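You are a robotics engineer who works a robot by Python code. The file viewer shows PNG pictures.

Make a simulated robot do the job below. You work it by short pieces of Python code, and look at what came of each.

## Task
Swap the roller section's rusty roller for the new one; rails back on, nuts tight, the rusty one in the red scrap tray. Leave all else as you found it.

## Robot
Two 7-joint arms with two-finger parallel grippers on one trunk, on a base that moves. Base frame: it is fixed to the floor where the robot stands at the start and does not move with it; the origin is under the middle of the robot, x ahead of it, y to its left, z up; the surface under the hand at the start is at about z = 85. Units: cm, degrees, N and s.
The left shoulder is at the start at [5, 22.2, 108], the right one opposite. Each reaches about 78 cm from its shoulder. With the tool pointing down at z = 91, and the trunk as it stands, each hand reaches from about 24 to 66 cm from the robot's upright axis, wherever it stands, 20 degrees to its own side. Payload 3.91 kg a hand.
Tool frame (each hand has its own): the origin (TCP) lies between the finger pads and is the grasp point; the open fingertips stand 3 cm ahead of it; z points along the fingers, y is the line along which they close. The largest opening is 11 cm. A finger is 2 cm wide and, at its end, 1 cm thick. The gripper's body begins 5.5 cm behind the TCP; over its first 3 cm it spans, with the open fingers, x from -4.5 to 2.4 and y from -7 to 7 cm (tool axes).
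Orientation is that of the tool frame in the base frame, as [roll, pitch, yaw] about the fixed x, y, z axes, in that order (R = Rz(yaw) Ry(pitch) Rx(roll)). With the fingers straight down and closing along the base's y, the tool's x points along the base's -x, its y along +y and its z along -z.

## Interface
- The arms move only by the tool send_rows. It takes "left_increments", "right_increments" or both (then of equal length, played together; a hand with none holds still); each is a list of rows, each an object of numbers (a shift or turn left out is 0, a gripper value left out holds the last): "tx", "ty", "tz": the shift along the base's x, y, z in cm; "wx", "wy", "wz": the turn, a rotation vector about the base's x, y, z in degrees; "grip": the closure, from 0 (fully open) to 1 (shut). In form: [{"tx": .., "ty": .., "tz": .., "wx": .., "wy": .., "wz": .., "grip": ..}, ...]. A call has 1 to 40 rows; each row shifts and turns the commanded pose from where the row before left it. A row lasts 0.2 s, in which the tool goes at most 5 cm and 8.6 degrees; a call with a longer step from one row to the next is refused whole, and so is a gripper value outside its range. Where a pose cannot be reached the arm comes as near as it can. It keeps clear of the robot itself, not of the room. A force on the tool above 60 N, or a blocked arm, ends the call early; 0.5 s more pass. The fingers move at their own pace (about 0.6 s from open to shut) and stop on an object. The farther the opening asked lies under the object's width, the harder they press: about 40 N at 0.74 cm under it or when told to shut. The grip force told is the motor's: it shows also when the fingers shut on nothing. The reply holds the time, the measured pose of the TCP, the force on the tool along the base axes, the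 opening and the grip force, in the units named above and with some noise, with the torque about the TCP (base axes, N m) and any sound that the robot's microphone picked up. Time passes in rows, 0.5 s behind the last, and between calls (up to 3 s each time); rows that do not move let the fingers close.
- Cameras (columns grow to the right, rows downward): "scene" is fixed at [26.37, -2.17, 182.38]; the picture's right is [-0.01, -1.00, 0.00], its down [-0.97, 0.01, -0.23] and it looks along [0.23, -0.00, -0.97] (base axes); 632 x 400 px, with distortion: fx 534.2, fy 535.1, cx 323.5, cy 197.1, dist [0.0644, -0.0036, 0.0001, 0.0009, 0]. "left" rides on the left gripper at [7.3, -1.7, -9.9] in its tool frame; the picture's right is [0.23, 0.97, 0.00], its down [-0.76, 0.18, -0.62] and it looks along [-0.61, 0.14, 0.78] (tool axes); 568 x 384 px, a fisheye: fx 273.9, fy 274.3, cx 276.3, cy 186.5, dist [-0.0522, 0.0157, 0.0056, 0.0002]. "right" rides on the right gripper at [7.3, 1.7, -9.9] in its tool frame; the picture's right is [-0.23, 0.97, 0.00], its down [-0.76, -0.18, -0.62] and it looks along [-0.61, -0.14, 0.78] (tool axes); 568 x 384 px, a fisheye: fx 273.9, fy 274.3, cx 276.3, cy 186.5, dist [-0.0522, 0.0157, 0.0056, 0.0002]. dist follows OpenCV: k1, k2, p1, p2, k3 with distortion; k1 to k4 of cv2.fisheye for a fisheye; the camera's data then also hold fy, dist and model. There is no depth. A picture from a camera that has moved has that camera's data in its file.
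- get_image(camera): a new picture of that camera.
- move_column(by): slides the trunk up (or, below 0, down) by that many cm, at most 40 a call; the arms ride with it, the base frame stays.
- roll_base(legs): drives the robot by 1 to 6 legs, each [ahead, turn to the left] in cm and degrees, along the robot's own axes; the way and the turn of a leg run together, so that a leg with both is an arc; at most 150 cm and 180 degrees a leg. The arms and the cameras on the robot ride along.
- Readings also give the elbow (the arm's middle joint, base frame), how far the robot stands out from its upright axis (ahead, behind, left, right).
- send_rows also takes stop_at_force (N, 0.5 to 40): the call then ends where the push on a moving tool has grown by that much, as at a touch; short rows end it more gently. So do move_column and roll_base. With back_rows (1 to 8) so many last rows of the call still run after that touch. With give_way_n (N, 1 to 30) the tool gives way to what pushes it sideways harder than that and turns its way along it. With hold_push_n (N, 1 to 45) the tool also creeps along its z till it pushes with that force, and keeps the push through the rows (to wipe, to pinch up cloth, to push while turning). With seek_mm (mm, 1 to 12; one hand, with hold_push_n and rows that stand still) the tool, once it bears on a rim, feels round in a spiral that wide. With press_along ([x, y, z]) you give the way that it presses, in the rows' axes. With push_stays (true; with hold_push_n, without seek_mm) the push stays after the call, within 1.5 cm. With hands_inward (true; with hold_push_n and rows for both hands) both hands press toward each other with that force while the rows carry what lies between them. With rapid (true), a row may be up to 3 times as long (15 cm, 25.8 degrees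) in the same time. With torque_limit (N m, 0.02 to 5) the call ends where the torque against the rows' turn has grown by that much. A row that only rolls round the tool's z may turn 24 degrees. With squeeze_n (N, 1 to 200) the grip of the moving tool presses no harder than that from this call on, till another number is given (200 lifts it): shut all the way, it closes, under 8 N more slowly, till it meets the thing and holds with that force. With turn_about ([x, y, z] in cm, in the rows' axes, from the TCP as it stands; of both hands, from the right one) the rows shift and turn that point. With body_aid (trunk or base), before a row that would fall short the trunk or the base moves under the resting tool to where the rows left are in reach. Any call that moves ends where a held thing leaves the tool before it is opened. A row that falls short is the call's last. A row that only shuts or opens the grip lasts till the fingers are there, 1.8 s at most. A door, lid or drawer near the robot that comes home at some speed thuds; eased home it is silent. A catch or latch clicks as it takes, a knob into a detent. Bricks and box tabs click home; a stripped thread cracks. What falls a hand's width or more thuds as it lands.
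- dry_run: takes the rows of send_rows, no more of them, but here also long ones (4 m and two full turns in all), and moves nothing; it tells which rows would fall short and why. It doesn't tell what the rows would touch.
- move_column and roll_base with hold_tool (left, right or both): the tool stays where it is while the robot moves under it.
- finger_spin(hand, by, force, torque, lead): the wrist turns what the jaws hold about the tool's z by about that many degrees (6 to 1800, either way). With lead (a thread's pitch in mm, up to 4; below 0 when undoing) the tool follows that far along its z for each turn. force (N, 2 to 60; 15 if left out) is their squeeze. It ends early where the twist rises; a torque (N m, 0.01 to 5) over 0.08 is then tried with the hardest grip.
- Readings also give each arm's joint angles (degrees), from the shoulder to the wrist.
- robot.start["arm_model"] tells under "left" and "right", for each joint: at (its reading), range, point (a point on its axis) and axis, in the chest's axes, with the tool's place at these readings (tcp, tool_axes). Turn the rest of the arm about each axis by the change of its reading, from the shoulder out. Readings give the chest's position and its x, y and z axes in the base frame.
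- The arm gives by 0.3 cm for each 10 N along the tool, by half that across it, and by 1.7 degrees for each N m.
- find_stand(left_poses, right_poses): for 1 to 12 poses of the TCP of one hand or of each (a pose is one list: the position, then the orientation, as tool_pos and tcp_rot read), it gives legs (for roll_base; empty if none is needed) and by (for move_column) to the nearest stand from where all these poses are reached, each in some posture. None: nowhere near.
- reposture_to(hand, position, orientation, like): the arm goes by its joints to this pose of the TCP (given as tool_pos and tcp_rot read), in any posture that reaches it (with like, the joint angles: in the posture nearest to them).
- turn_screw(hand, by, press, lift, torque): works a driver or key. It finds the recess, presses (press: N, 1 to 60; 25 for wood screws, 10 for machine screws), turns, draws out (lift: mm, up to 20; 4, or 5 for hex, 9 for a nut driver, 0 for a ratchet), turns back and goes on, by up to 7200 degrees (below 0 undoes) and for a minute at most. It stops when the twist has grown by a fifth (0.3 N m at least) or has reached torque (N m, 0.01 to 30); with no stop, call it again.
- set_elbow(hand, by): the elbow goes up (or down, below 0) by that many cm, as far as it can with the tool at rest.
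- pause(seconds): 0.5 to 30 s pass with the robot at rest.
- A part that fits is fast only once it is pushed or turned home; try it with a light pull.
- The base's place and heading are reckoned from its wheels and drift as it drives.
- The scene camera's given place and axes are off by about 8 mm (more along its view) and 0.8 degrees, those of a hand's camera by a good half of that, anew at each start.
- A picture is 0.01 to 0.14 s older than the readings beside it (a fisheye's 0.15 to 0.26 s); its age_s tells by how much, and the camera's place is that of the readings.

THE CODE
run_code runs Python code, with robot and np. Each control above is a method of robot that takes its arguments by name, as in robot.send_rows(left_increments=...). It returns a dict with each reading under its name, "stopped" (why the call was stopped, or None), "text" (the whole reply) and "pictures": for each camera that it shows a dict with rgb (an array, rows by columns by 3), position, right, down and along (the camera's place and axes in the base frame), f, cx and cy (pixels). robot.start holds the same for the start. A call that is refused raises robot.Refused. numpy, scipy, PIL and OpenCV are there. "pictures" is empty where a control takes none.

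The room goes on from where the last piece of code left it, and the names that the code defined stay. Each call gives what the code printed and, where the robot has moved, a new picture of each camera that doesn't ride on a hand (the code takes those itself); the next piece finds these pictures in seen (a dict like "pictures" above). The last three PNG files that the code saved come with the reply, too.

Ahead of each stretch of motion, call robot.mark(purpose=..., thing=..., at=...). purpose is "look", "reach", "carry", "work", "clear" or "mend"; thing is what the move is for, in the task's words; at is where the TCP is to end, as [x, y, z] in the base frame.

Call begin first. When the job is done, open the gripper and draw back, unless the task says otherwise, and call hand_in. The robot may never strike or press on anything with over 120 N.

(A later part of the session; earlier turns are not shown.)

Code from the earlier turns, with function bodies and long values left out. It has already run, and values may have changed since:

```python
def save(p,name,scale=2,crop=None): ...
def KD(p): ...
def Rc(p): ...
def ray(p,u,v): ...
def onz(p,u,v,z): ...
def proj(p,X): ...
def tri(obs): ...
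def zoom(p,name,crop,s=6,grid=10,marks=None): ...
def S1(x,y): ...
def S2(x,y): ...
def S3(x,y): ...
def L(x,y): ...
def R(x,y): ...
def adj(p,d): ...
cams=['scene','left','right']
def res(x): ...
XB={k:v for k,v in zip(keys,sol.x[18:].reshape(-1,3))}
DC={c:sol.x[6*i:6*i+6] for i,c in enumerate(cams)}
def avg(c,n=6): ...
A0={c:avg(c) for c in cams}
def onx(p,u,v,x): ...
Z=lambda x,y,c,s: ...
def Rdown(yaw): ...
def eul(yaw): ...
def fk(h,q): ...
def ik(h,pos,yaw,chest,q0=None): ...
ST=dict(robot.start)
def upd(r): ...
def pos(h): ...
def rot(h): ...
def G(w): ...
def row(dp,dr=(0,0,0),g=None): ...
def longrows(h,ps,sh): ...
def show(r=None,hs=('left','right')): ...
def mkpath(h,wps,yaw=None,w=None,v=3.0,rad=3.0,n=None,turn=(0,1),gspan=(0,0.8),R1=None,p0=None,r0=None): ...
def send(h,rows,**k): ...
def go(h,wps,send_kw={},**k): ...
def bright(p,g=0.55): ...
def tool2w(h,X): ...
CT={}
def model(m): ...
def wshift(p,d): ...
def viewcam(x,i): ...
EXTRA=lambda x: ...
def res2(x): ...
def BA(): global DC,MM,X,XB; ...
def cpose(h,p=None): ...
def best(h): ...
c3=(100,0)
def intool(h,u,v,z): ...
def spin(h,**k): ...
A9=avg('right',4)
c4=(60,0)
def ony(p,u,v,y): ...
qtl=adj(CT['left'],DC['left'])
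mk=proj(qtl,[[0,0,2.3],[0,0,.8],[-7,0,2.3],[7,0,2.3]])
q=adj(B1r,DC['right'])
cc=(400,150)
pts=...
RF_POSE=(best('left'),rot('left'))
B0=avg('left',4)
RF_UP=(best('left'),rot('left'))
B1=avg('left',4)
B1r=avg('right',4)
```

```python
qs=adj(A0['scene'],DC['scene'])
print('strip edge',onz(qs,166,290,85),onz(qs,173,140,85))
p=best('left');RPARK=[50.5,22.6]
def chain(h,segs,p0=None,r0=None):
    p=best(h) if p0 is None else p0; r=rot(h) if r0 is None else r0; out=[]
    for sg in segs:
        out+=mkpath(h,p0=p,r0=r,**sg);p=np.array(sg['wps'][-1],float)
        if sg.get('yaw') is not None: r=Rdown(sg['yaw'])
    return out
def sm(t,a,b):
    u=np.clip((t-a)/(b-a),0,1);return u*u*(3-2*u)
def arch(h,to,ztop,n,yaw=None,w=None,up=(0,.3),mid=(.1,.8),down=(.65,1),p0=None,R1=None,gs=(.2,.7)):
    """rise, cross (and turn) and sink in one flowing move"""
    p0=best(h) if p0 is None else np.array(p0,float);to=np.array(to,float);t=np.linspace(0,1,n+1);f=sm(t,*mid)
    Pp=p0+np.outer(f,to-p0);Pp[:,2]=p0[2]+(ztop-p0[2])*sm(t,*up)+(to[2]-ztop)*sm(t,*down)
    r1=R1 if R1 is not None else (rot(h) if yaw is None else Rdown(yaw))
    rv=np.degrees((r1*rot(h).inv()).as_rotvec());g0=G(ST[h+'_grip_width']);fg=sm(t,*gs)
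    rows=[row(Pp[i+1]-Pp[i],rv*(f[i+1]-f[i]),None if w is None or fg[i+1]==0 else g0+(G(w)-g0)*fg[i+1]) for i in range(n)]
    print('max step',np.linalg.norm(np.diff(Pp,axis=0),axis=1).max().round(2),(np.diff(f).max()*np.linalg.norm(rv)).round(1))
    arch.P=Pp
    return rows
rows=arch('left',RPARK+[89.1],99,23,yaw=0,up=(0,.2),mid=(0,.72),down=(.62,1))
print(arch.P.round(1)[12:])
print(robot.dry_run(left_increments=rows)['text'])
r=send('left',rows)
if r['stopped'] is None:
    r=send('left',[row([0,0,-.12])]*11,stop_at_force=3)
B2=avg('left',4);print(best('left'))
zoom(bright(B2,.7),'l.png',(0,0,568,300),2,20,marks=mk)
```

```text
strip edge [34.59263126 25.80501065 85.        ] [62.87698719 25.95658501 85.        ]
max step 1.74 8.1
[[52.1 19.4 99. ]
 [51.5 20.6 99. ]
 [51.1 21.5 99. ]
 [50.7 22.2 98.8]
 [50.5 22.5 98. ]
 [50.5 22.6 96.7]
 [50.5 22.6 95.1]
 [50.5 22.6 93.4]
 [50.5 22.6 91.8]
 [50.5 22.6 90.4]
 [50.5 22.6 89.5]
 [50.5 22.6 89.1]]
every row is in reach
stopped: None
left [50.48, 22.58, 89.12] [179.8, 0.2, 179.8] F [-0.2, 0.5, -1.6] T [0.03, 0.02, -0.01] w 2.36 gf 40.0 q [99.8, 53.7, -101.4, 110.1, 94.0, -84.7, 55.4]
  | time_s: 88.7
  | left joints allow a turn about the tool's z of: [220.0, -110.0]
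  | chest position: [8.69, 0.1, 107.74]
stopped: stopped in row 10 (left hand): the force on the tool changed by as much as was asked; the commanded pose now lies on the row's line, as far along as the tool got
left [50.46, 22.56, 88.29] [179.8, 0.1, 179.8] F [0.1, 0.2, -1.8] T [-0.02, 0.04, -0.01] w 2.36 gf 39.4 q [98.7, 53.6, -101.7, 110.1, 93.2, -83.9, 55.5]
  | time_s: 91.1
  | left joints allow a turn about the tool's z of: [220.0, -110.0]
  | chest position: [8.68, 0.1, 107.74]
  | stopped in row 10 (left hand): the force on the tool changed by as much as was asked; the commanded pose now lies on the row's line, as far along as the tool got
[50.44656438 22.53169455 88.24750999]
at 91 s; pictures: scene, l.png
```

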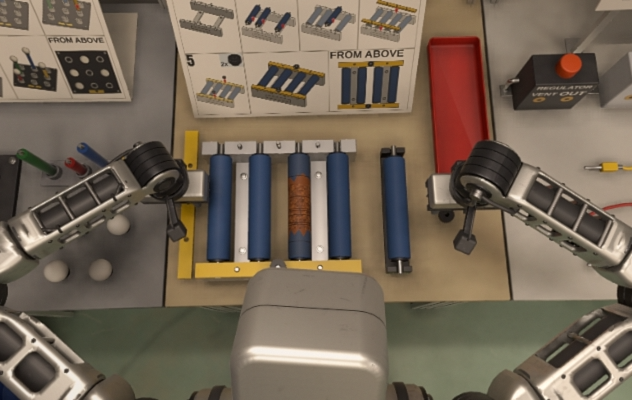

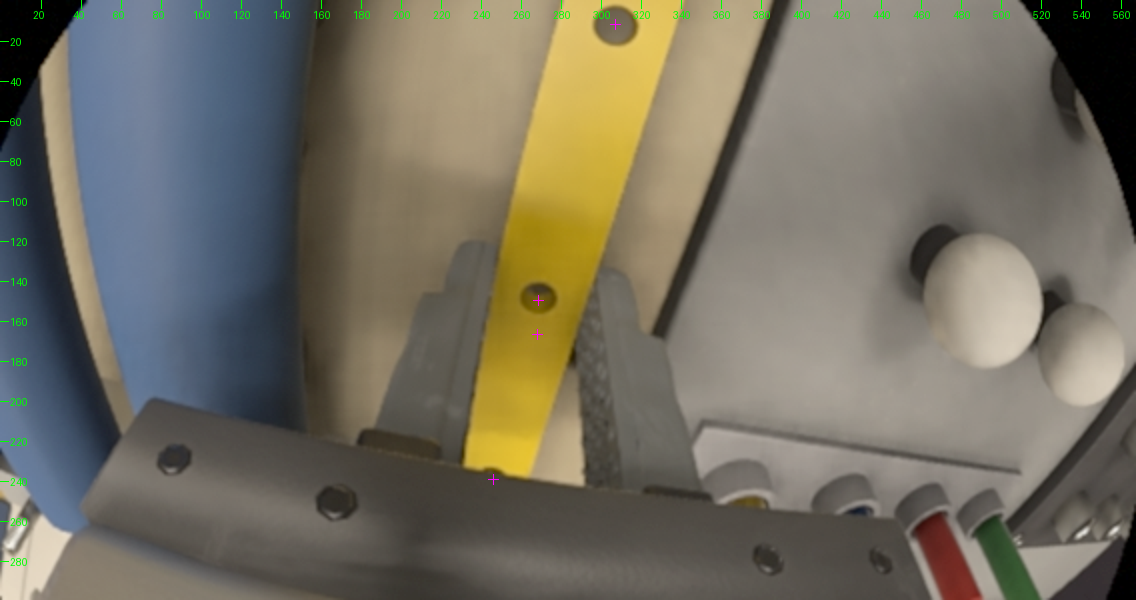

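```python
RF_PARK=(best('left'),rot('left'));B2park=B2
robot.mark(purpose='clear',thing='far rail',at=[50.5,23.5,99])
p=best('left')
send('left',[row([0,0,0],g=G(3.7))]+mkpath('left',[[p[0],p[1],94],[50.5,23.5,99]],p0=p,v=3,rad=2))
B3=avg('left',4)
robot.mark(purpose='reach',thing='near nut',at=[37.25,5.3,95.25])
rows=arch('right',[37.25,5.3,97.6],100,14,yaw=15,w=4.0,up=(0,.3),mid=(0,.9),down=(.6,1))
print(robot.dry_run(right_increments=rows)['text'])
send('right',rows)
B4={c:avg(c,4) for c in cams}
q=adj(B4['right'],DC['right']);print(cpose('right'))
zoom(bright(B4['right'],.7),'r.png',(100,0,480,280),4,20,marks=proj(q,list(XB.values())))
zoom(bright(B4['left'],.7),'l.png',(0,0,568,300),2,20)
```

```text
stopped: None
left [50.48, 23.67, 98.97] [179.9, 0.1, 179.8] F [-0.9, -0.5, -0.3] T [0.0, -0.04, 0.01] w 3.65 gf 0.1 q [109.9, 53.9, -95.4, 106.6, 104.2, -96.9, 52.7]
  | time_s: 92.9
  | left joints allow a turn about the tool's z of: [220.0, -120.0]
  | chest position: [8.67, 0.1, 107.73]
max step 3.59 1.7
every row is in reach
stopped: None
right [37.25, 5.45, 97.54] [-179.9, -0.1, -165.2] F [0.4, 0.2, 0.7] T [0.0, 0.0, 0.03] w 3.89 gf 0.0 q [100.4, 5.1, -81.5, 108.7, -76.9, 95.4, -89.7]
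  | time_s: 96.0
  | right joints allow a turn about the tool's z of: [300.0, -80.0]
  | chest position: [8.68, 0.09, 107.7]
[37.2693353   5.23258787 97.46788335]
at 96 s; pictures: scene, r.png, l.png
```

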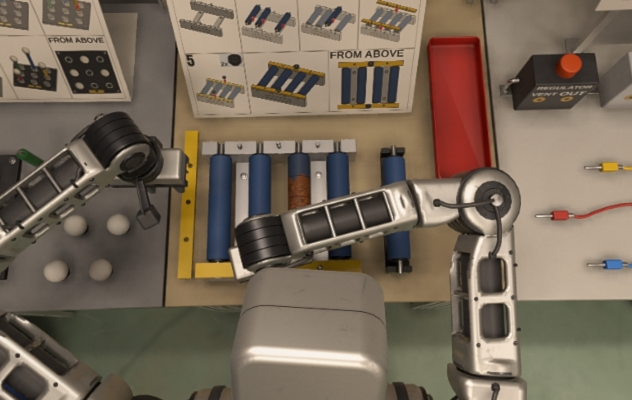

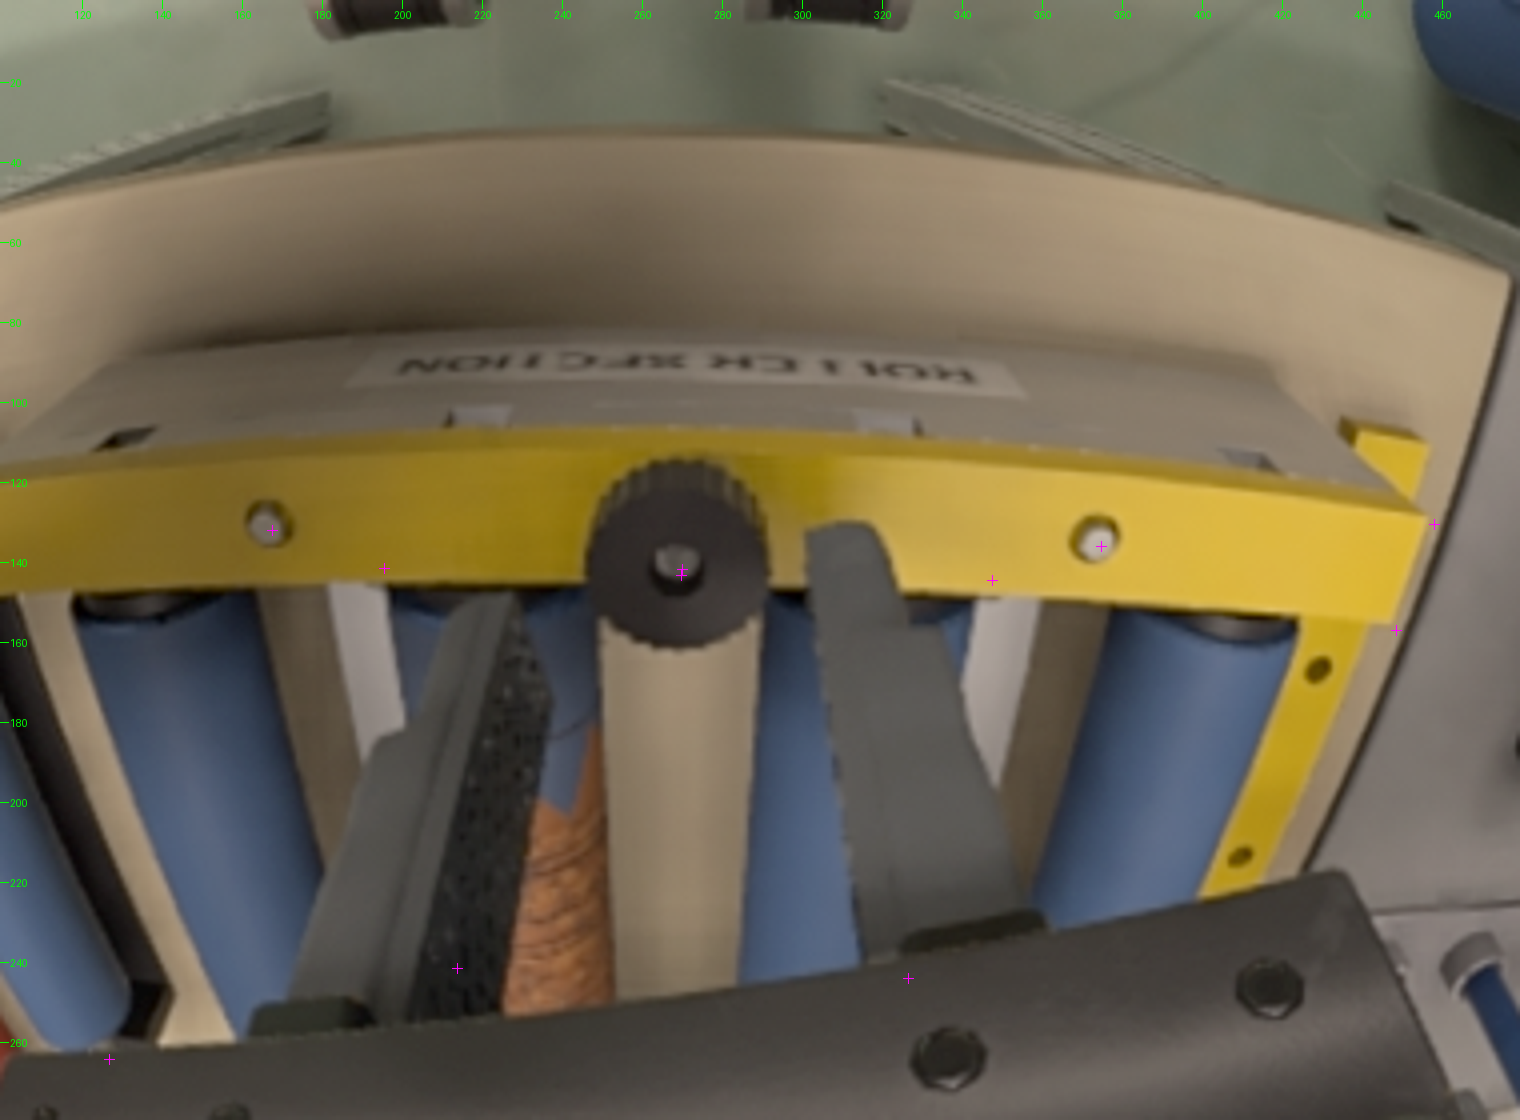

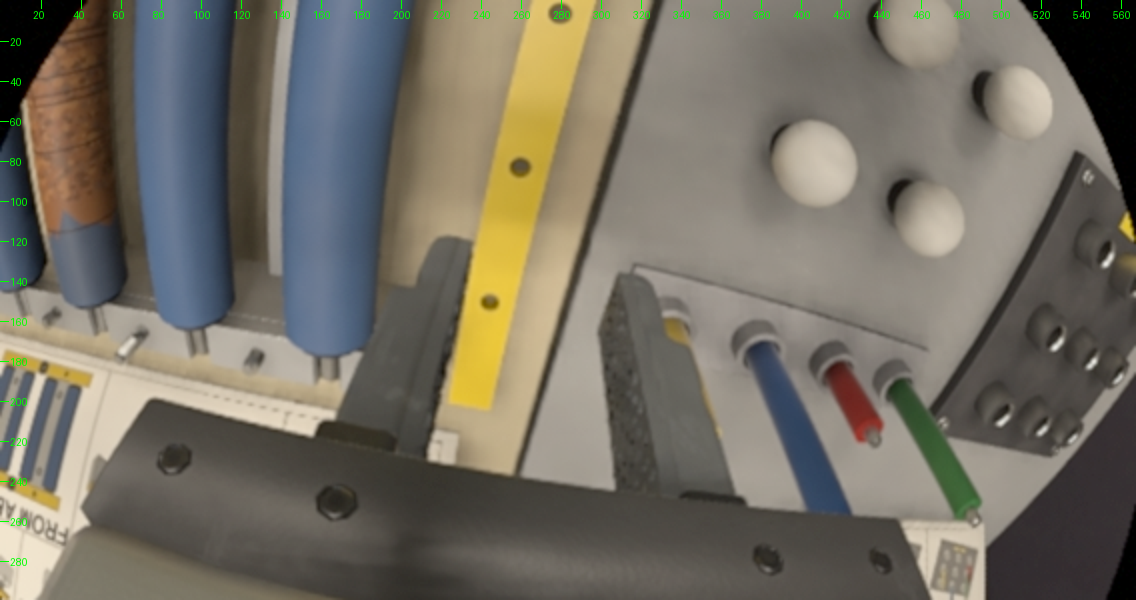

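```python
from scipy.optimize import brentq
def pair(h,uv1,uv2,dist):
    z=brentq(lambda z:np.linalg.norm(intool(h,*uv1,z)-intool(h,*uv2,z))-dist,0,30)
    return intool(h,*uv1,z),intool(h,*uv2,z)
a,b=pair('right',Z(268,523,c3,4),Z(1096,538,c3,4),14);print(a,b,(a+b)/2)
n=intool('right',*Z(676,569,c3,4),a[2]-1.6);print(n)
d=rot('right').apply([n[0],n[1],0]);print(d)
assert np.linalg.norm(d)<.4
p=best('right');tg=[p[0]+d[0],p[1]+d[1],95.27]
go('right',[[tg[0],tg[1],96.6],tg],p0=p,yaw=15,v=1,rad=.5)
B5=avg('right',4);print(cpose('right'))
qt=adj(CT['right'],DC['right'])
zoom(bright(B5),'r.png',(180,100,360,240),7,10,marks=proj(qt,[[0,0,2.0]]))
```

```text
[ 1.85414968 -6.72474491  5.89584002] [-1.70524897  6.81522116  5.89584002] [0.07445035 0.04523812 5.89584002]
[0.02647533 0.02466634 4.29584002]
[-3.18979023e-02  1.70849418e-02  3.15733749e-06]
stopped: None
right [37.19, 5.18, 95.27] [-179.9, -0.1, -165.2] F [0.2, 0.3, -0.4] T [0.01, -0.01, -0.02] w 3.89 gf 0.0 q [98.3, 5.2, -84.0, 110.1, -79.7, 93.5, -89.1]
  | time_s: 97.1
  | right joints allow a turn about the tool's z of: [300.0, -80.0]
  | chest position: [8.68, 0.1, 107.7]
[37.25564274  5.29183603 95.22266196]
at 97 s; pictures: scene, r.png
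```

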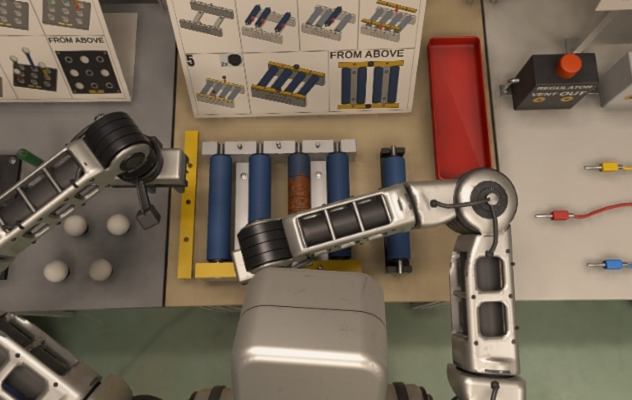

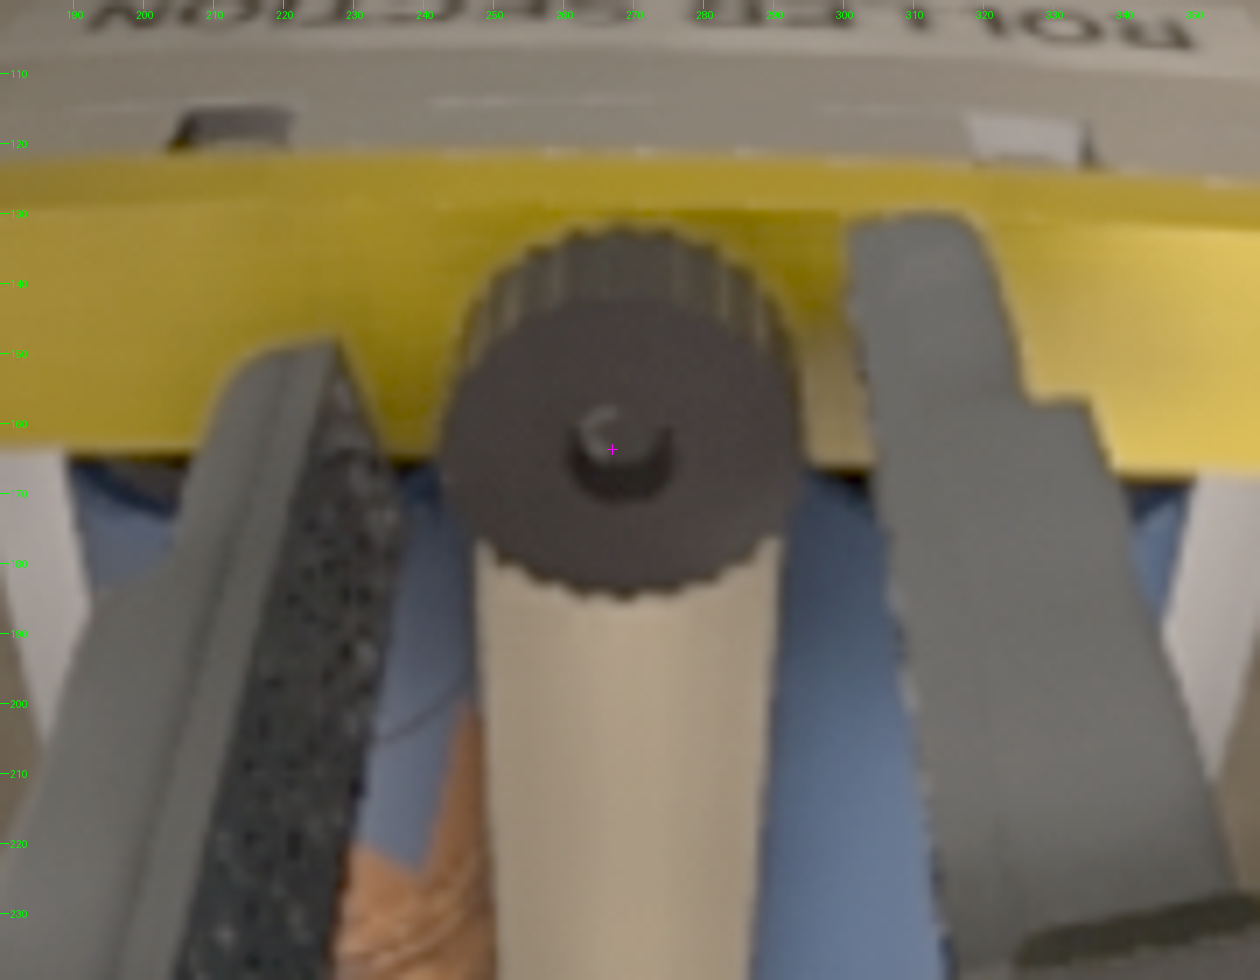

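```python
NUTN_POSE=best('right')
robot.mark(purpose='work',thing='near nut',at=[37.23,5.3,96.2])
r=spin('right',by=-1800,force=25,torque=1.0,lead=-1.25)
B6=avg('right',4);print(cpose('right'))
zoom(bright(B6),'r.png',(180,100,360,240),7,10,marks=proj(qt,[[0,0,2.0]]))
```

```text
stopped: it has come off its thread and is still held
right [37.11, 5.38, 96.23] [179.9, -0.1, -103.6] F [-0.3, 0.1, -1.2] T [-0.05, 0.02, -0.02] w 2.63 gf 23.3 q [95.2, 4.2, -78.4, 109.4, -80.9, 99.5, -149.8]
  | time_s: 154.3
  | chest position: [8.67, 0.09, 107.02]
  | fingers rolled: -1500.0
  | strokes: 9
  | stopped: it has come off its thread and is still held
[37.09092506  5.29948035 96.27509706]
at 154 s; pictures: scene, r.png
```

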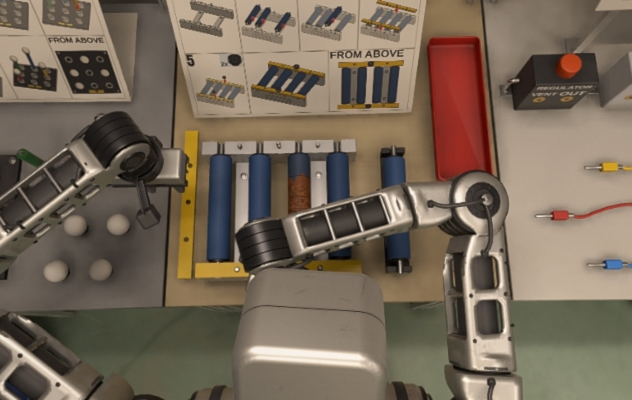

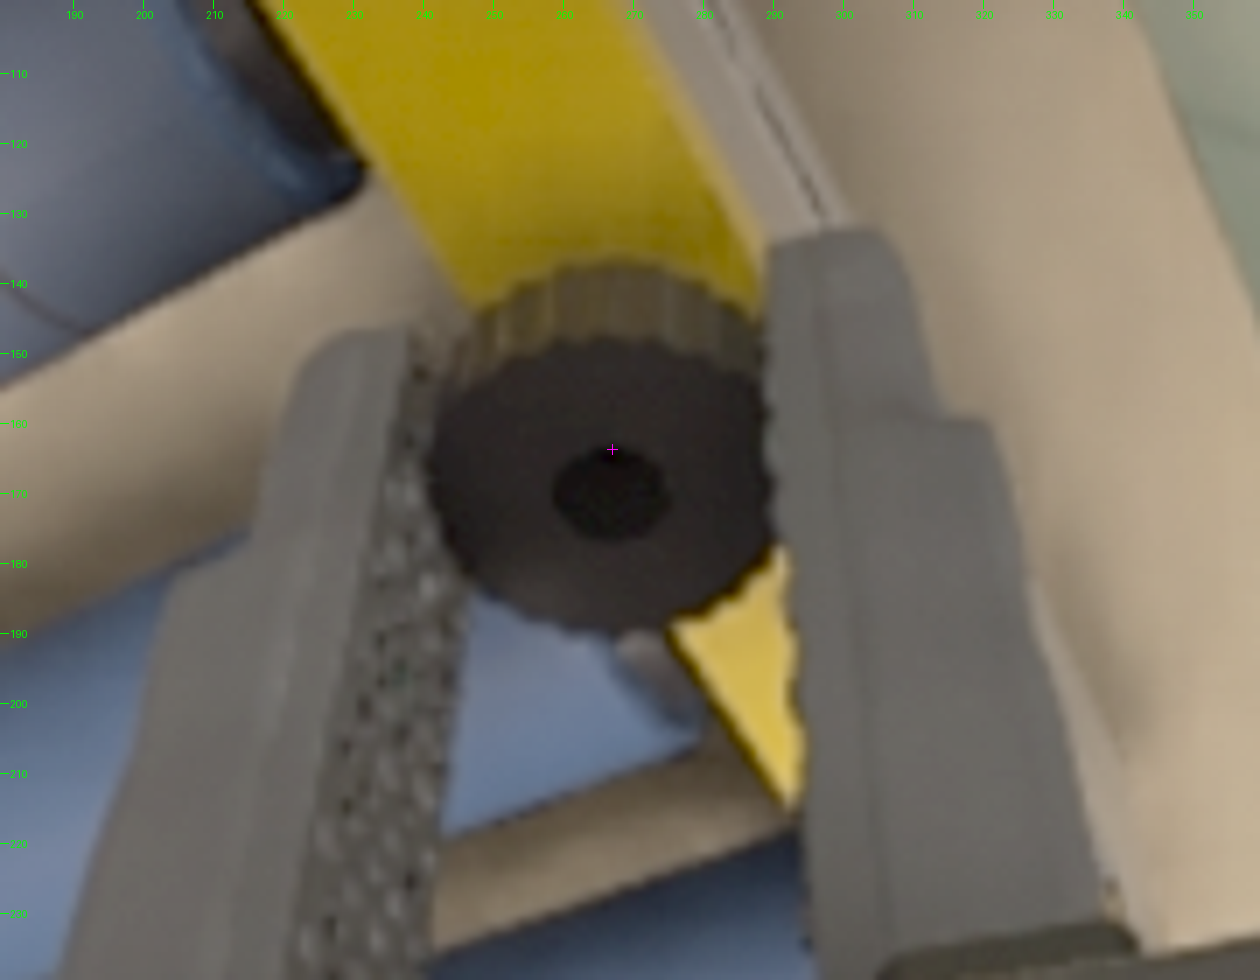

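```python
NUTN_PARK=[41.5,-25.0]
robot.mark(purpose='carry',thing='near nut',at=NUTN_PARK+[88.5])
r=send('right',[row([0,0,.45]),row([0,0,.5]),row([0,0,.5])],stop_at_force=6)
if r['stopped'] is None:
    rows=arch('right',NUTN_PARK+[89.6],100.3,20,yaw=0,up=(0,.22),mid=(.04,.78),down=(.58,1))
    print(arch.P.round(1)[10:]);t=robot.dry_run(right_increments=rows)['text'];print(t)
    assert 'every row' in t
    r=send('right',rows)
    B7=avg('right',4)
    zoom(bright(B7),'r0.png',(180,100,360,240),5,10,marks=proj(qt,[[0,0,2.0]]))
    if r['stopped'] is None:
        r=send('right',[row([0,0,-.12])]*15,stop_at_force=2.5)
        B8=avg('right',4);print(best('right'))
        zoom(bright(B8),'r.png',(180,100,360,240),5,10,marks=proj(qt,[[0,0,2.0]]))
```

```text
stopped: None
right [37.08, 5.37, 97.56] [179.8, -0.2, -103.6] F [-0.2, -0.1, 0.8] T [-0.04, -0.01, 0.01] w 2.63 gf 22.9 q [96.6, 3.9, -76.7, 108.5, -79.0, 100.8, -149.9]
  | time_s: 155.4
  | right joints allow a turn about the tool's z of: [360.0, -20.0]
  | chest position: [8.67, 0.09, 107.02]
max step 3.1 7.7
[[ 40.1 -15.3 100.3]
 [ 40.5 -18.  100.3]
 [ 40.8 -20.5 100.2]
 [ 41.1 -22.5  99.5]
 [ 41.4 -24.   98.2]
 [ 41.5 -24.9  96.5]
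 [ 41.5 -25.   94.6]
 [ 41.5 -25.   92.7]
 [ 41.5 -25.   91.1]
 [ 41.5 -25.   90. ]
 [ 41.5 -25.   89.6]]
every row is in reach
stopped: None
right [41.51, -25.0, 89.56] [-179.9, 0.1, -179.9] F [-0.7, -1.5, -0.9] T [0.01, 0.01, -0.03] w 2.63 gf 23.6 q [88.0, 69.2, -84.6, 131.0, -88.4, 93.2, -118.2]
  | time_s: 159.7
  | right joints allow a turn about the tool's z of: [290.0, -50.0]
  | chest position: [8.53, -0.08, 107.34]
stopped: stopped in row 14 (right hand): the force on the tool changed by as much as was asked; the commanded pose now lies on the row's line, as far along as the tool got
right [41.61, -24.85, 88.19] [-179.9, 0.1, -179.9] F [-0.2, 0.7, 0.0] T [-0.02, 0.0, 0.0] w 2.63 gf 22.9 q [85.9, 69.4, -85.7, 131.1, -90.9, 91.4, -118.4]
  | time_s: 163.1
  | right joints allow a turn about the tool's z of: [290.0, -50.0]
  | chest position: [8.52, -0.07, 107.34]
  | stopped in row 14 (right hand): the force on the tool changed by as much as was asked; the commanded pose now lies on the row's line, as far along as the tool got
[ 41.53610896 -24.85876092  88.2385122 ]
at 163 s; pictures: scene, r0.png, r.png
```

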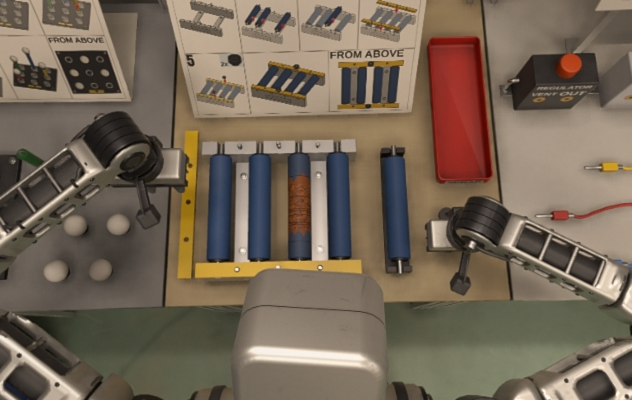

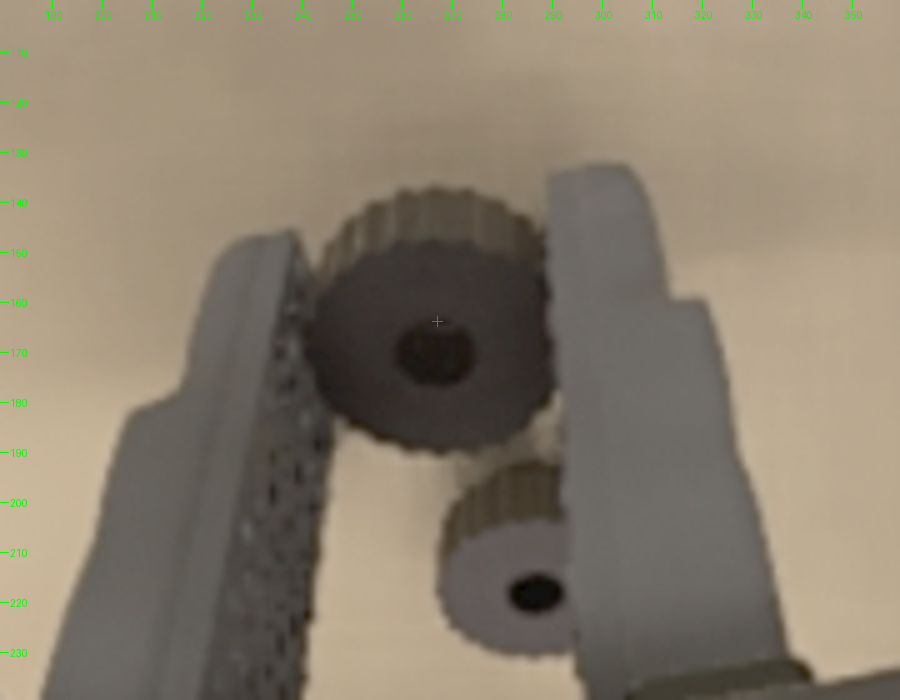

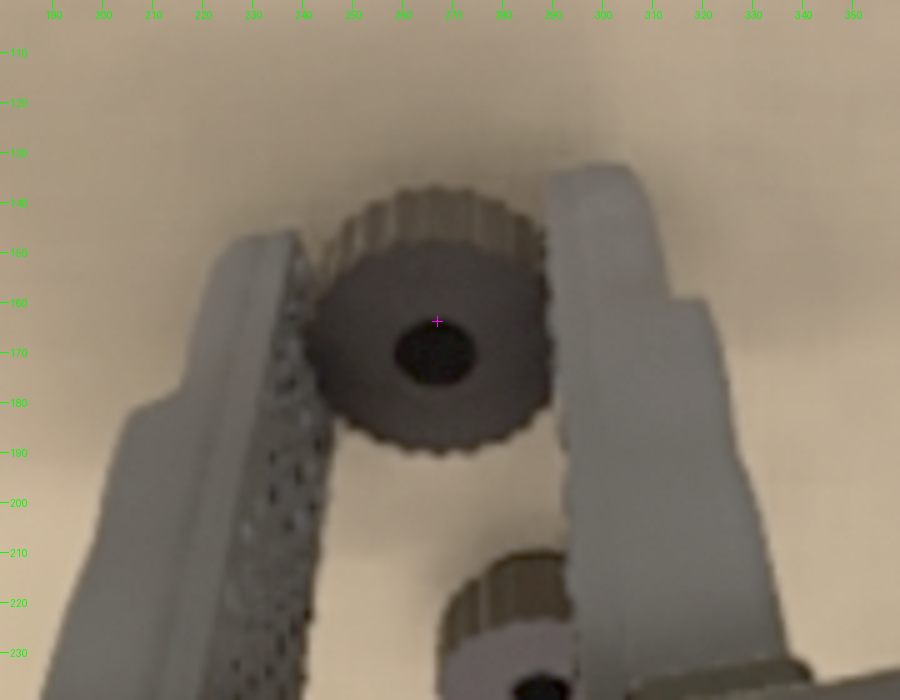

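```python
NUTN_SET=best('right')
print('far nut at',tri([(adj(A9,DC['right']),*Z(590,344,c4,3)),(adj(B7,DC['right']),286.5,218.1)]))
robot.mark(purpose='clear',thing='near nut',at=[43,-22,98.5])
p=best('right')
send('right',[row([0,0,0],g=G(4.2))]+mkpath('right',[[p[0],p[1],93],[43,-22,98.5]],p0=p,yaw=0,v=3,rad=2))
B9=avg('right',4)
robot.mark(purpose='reach',thing='near rail',at=[37.15,5.3,94.2])
rows=arch('left',[37.15,5.3,96.5],99,19,yaw=-90,w=3.5,up=(0,.2),mid=(0,.88),down=(.6,1))
t=robot.dry_run(left_increments=rows)['text'];print(t);assert 'every row' in t
send('left',rows)
B10=avg('left',4);print(cpose('left'))
zoom(bright(B10,.7),'l.png',(100,0,480,280),4,20,marks=proj(adj(B10,DC['left']),list(XB.values())))
zoom(bright(B9,.7),'r.png',(60,0,520,300),3,20)
```

```text
far nut at (array([ 47.28, -25.07,  86.15]), [0.03, 0.03])
stopped: None
right [43.04, -22.05, 98.44] [-179.9, 0.1, 180.0] F [-0.1, -0.7, 0.0] T [0.01, 0.01, -0.01] w 4.24 gf 0.1 q [97.2, 59.6, -76.1, 124.1, -75.4, 104.5, -113.2]
  | time_s: 165.1
  | right joints allow a turn about the tool's z of: [290.0, -60.0]
  | chest position: [8.52, -0.07, 107.34]
max step 2.02 8.0
every row is in reach
stopped: None
left [37.03, 5.12, 96.5] [179.9, 0.0, 90.0] F [-0.3, 0.1, -0.3] T [0.02, 0.01, -0.04] w 3.65 gf 0.1 q [104.9, 26.9, -85.9, 126.0, 107.0, -90.9, 9.7]
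  | time_s: 169.0
  | left joints allow a turn about the tool's z of: [180.0, -210.0]
  | chest position: [8.53, -0.07, 107.34]
[37.19858014  5.38048383 96.5530716 ]
at 169 s; pictures: scene, l.png, r.png
```

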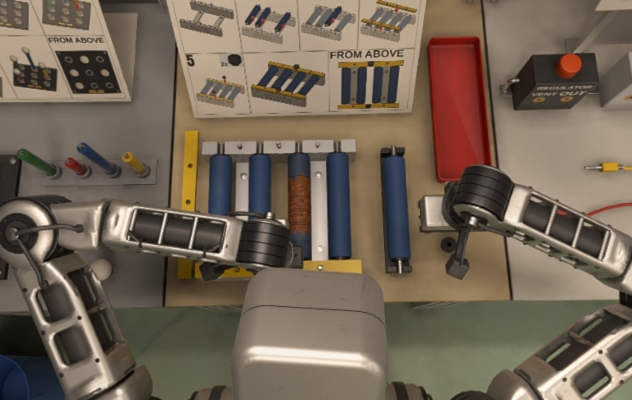

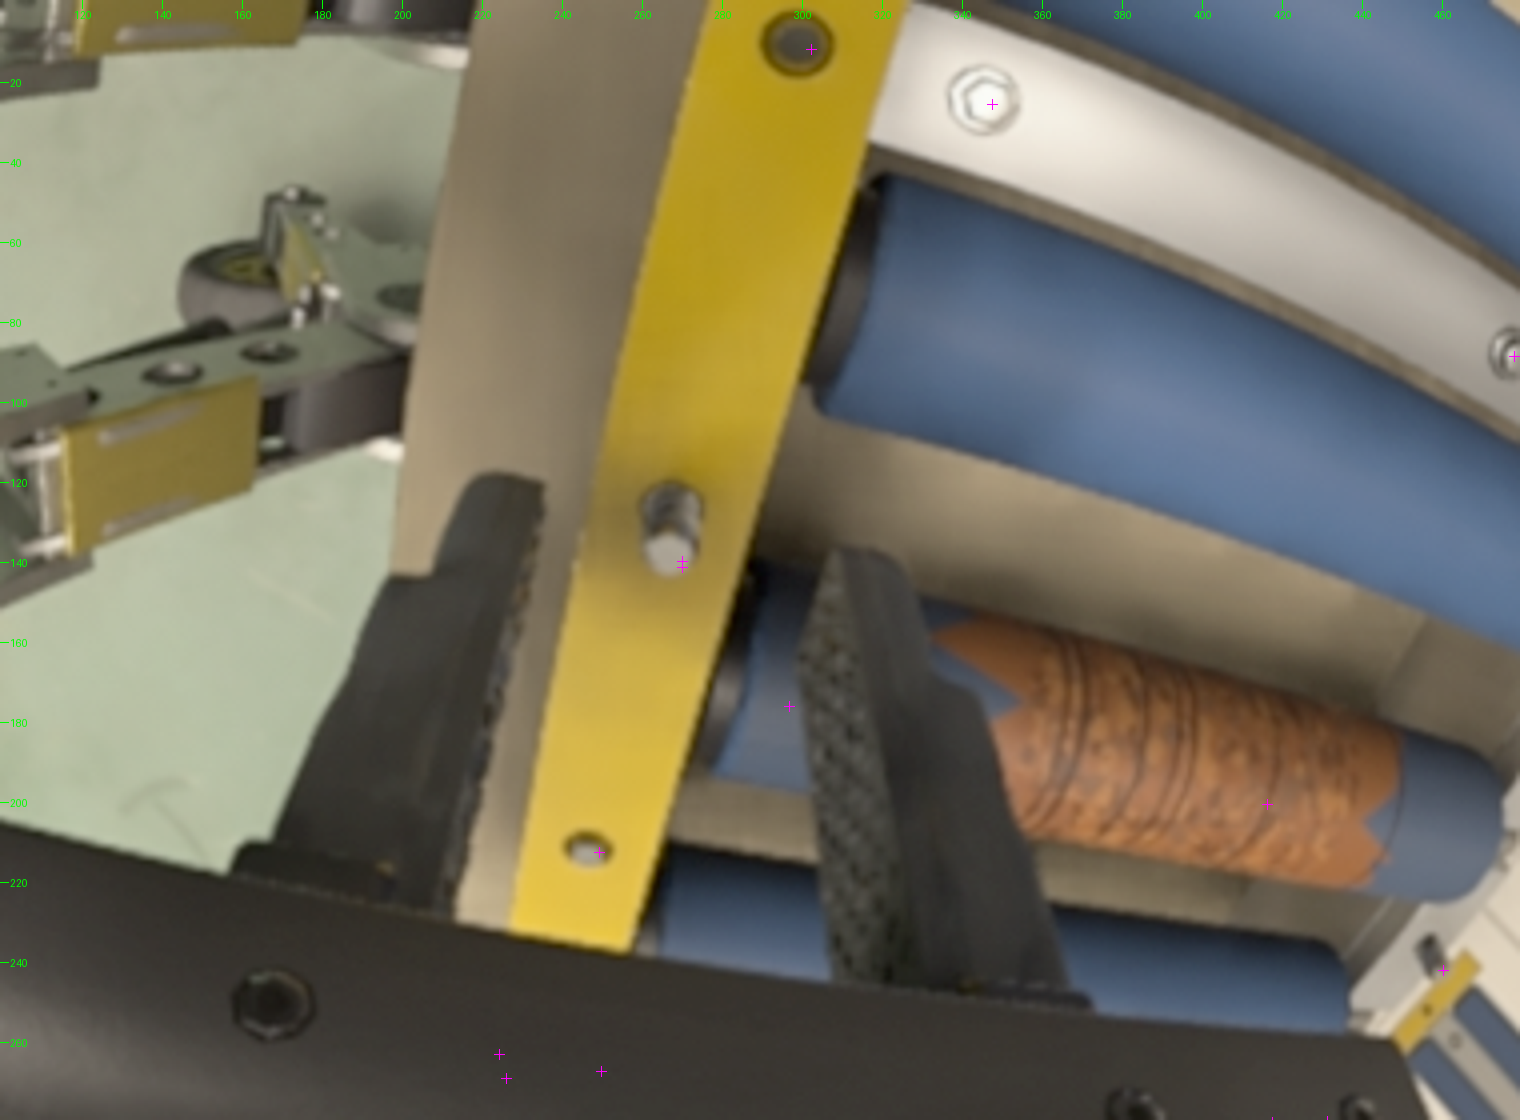

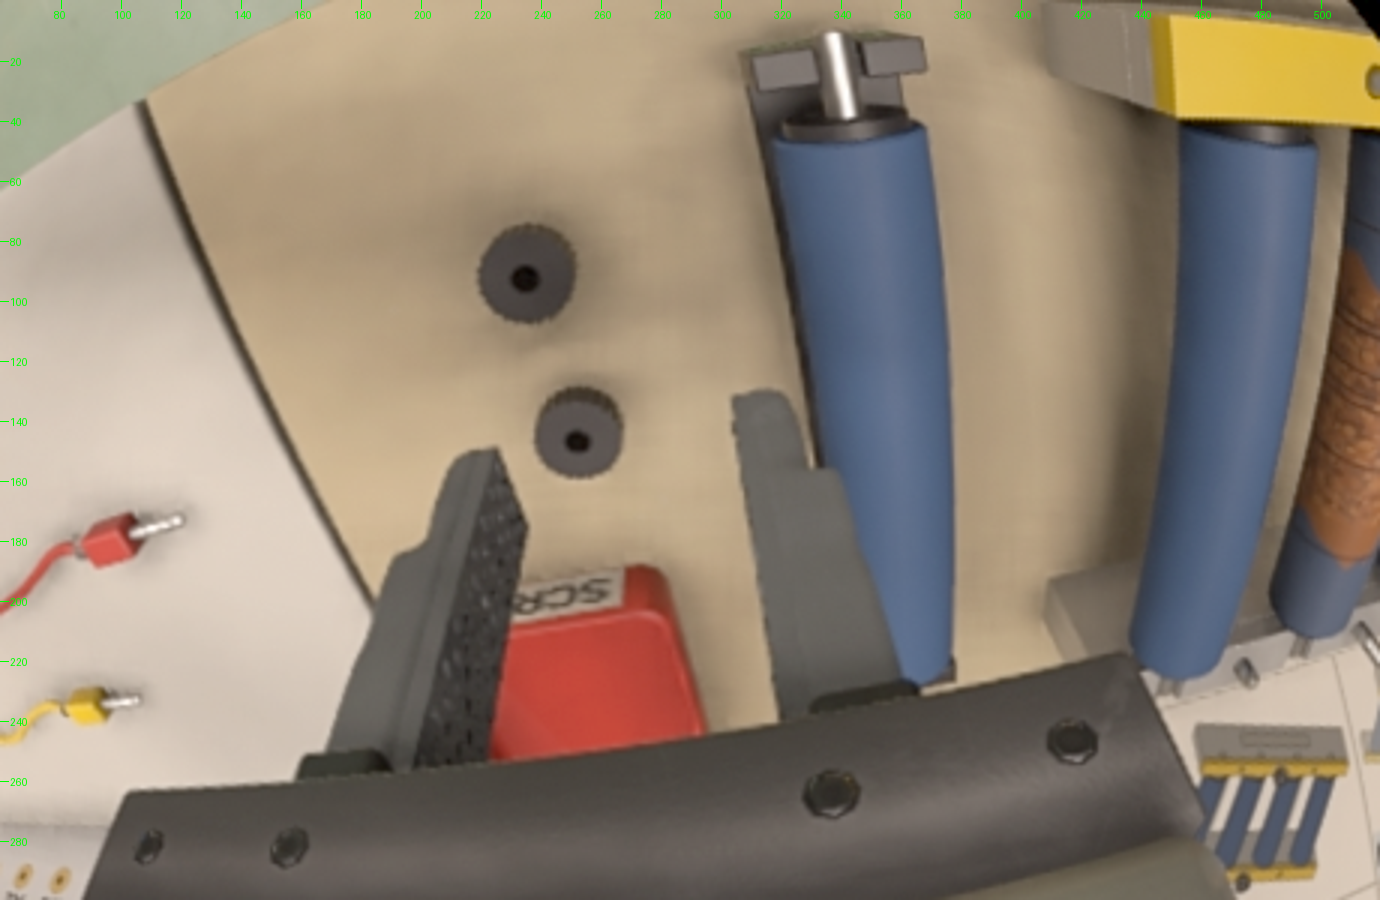

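```python
a0,b0=pair('left',Z(782,39,c3,4),Z(589,811,c3,4),14);print('far',a0,b0)
a,b=pair('left',Z(797,43,c3,4),Z(588,849,c3,4),14);print(a,b,(a+b)/2)
m=(a+b)/2;d=rot('left').apply([m[0],m[1],0]);p=best('left');print(d,p)
dz=(a[2]-(a0[2]-3.31)+p[2]-94.2)/2;print(a[2]-(a0[2]-3.31),p[2]-94.2)
assert np.linalg.norm(d)<.35 and abs(dz-2.3)<.25
tg=[p[0]+d[0],p[1]+d[1]*.5,p[2]-dz]
go('left',[[tg[0],tg[1],95.6],tg],p0=p,yaw=-90,v=1,rad=.5)
send('left',[row([0,0,0],g=1),row([0,0,0])])
RN_POSE=(best('left'),rot('left'));C0=avg('left',4);print(RN_POSE[0])
robot.mark(purpose='carry',thing='near rail',at=[39,29,100])
r=send('left',[row([0,0,z]) for z in (.25,.4,.5,.5,.5,.5,.5)],stop_at_force=12)
RN_UP=(best('left'),rot('left'));C1=avg('left',4);print(RN_UP[0])
zoom(bright(C0,.7),'l0.png',(100,0,480,280),3,20,marks=mk)
zoom(bright(C1,.7),'l.png',(100,0,480,280),3,20,marks=mk)
```

```text
far [ 6.979931   -0.25210773  5.93439638] [-7.02005537 -0.23257372  5.93439638]
[ 6.97390953 -0.12846726  4.91493167] [-7.02602559 -0.17108738  4.91493167] [-0.02605803 -0.14977732  4.91493167]
[-0.14977709 -0.02605803 -0.00026141] [37.11429007  5.25024191 96.5265358 ]
2.2905352870641837 2.326535800482631
stopped: None
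left [37.08, 5.32, 94.09] [179.9, 0.0, 90.1] F [0.0, -0.1, 0.6] T [0.03, -0.02, 0.01] w 3.65 gf 0.1 q [102.3, 26.9, -88.4, 127.6, 103.0, -89.0, 10.8]
  | time_s: 170.1
  | left joints allow a turn about the tool's z of: [180.0, -210.0]
  | chest position: [8.53, -0.07, 107.34]
stopped: None
left [37.08, 5.32, 94.1] [179.9, 0.0, 90.0] F [0.7, -0.2, -0.3] T [-0.02, -0.06, 0.0] w 2.4 gf 39.9 q [102.3, 26.9, -88.4, 127.6, 103.0, -89.0, 10.8]
  | time_s: 170.9
  | left joints allow a turn about the tool's z of: [180.0, -210.0]
  | chest position: [8.53, -0.07, 107.34]
[37.04020886  5.27324577 94.1751387 ]
stopped: None
left [36.98, 5.27, 97.37] [179.9, 0.0, 90.0] F [0.1, -0.3, -1.1] T [-0.01, 0.03, -0.01] w 2.4 gf 40.1 q [105.3, 26.8, -84.5, 125.8, 108.3, -91.9, 9.9]
  | time_s: 172.7
  | left joints allow a turn about the tool's z of: [180.0, -210.0]
  | chest position: [8.53, -0.07, 107.34]
[36.9535429  5.3239922 97.4147397]
at 173 s; pictures: scene, l0.png, l.png
```

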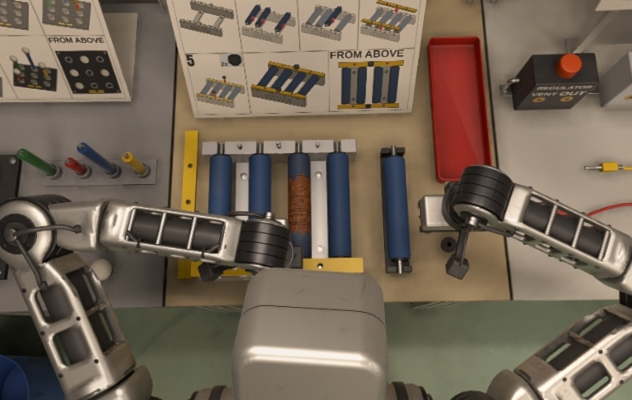

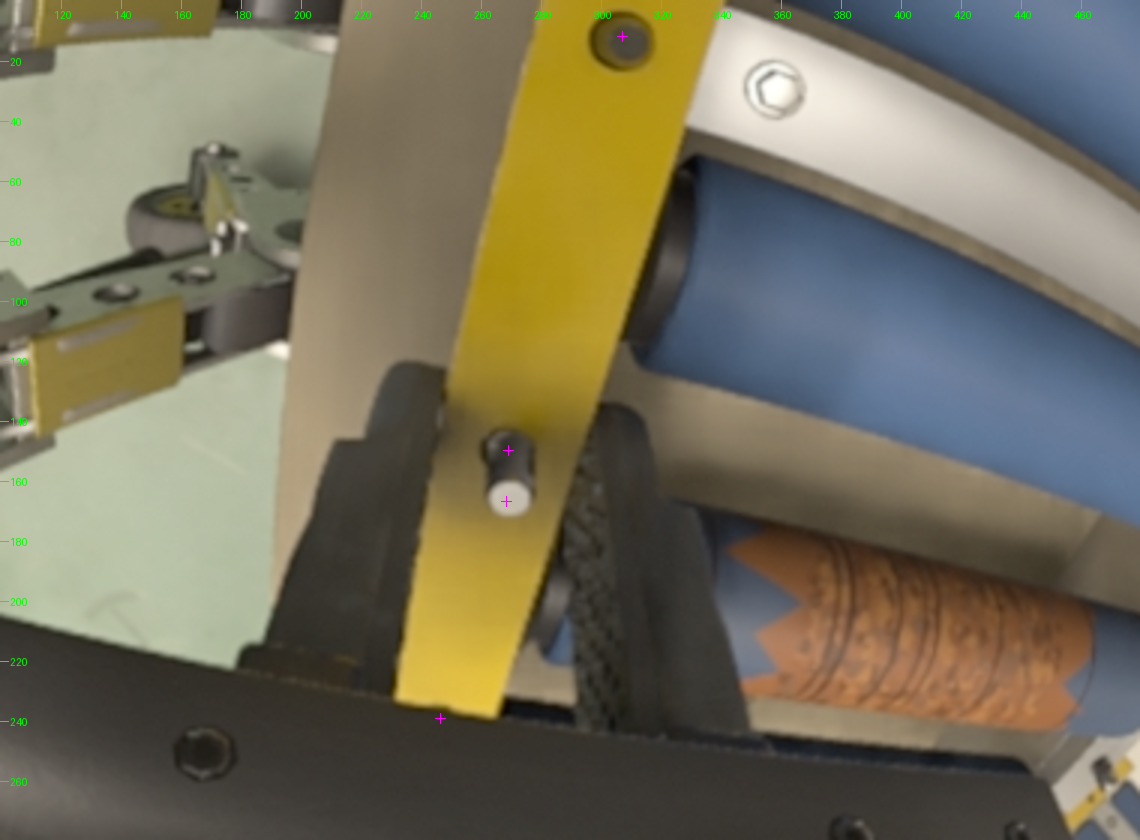

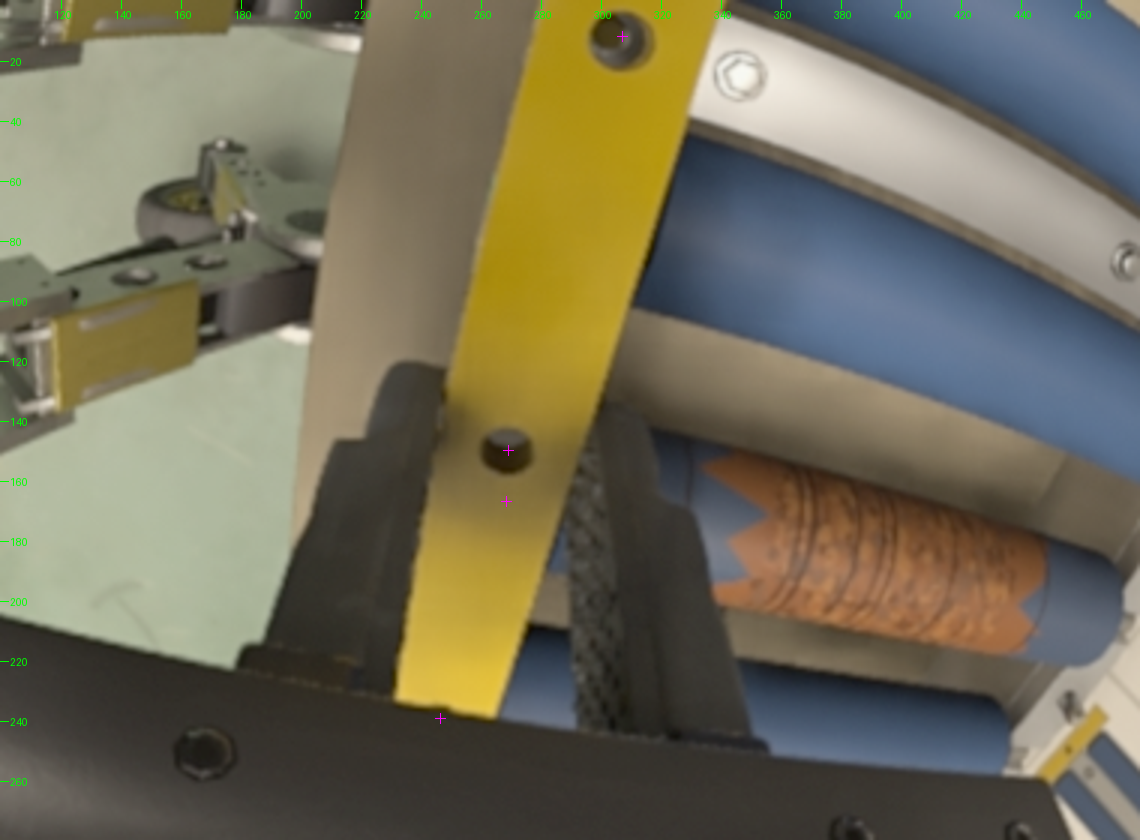

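```python
robot.mark(purpose='carry',thing='near rail',at=[38,26,99])
rows=arch('left',[38,26,99],99,10,up=(0,.4),mid=(0,1))
t=robot.dry_run(left_increments=rows)['text'];print(t);assert 'every row' in t
send('left',rows)
C2s=avg('scene',6)
robot.mark(purpose='reach',thing='rusty roller',at=[48.2,1.8,91.7])
rows=arch('right',[48.2,1.8,96.3],99.5,12,yaw=0,w=5.5,up=(0,.3),mid=(0,.92),down=(.55,1))
send('right',rows)
C2={c:avg(c,4) for c in cams}
q=adj(C2['right'],DC['right']);print(cpose('right'))
pts=[[x,1.83+dy,90.2] for x in (42,48.2,54) for dy in (-2,2,5,-5)]
zoom(bright(C2['right'],.7),'r.png',(60,0,520,300),3,20,marks=proj(q,pts+list(XB.values())))
zoom(C2s,'s.png',(190,125,430,290),6,10)
zoom(bright(C2['left'],.7),'l.png',(0,0,568,300),2,20)
```

```text
max step 3.06 0.0
every row is in reach
stopped: None
left [38.13, 25.96, 98.87] [179.9, 0.0, 90.1] F [0.0, -0.4, -2.0] T [-0.01, 0.01, 0.0] w 2.4 gf 40.2 q [102.1, 72.8, -79.2, 134.0, 108.4, -103.2, -26.4]
  | time_s: 175.1
  | left joints allow a turn about the tool's z of: [140.0, -200.0]
  | chest position: [8.75, -0.01, 108.03]
max step 3.31 0.0
stopped: None
right [48.16, 1.91, 96.39] [-180.0, -0.2, -179.9] F [-0.5, 1.0, -0.3] T [0.02, -0.03, -0.02] w 5.32 gf 0.0 q [96.2, 11.7, -83.3, 94.3, -83.1, 97.4, -96.7]
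  | time_s: 178.0
  | right joints allow a turn about the tool's z of: [310.0, -70.0]
  | chest position: [8.75, -0.0, 108.01]
[48.23045957  1.8420295  96.37986707]
at 178 s; pictures: scene, r.png, s.png, l.png
```

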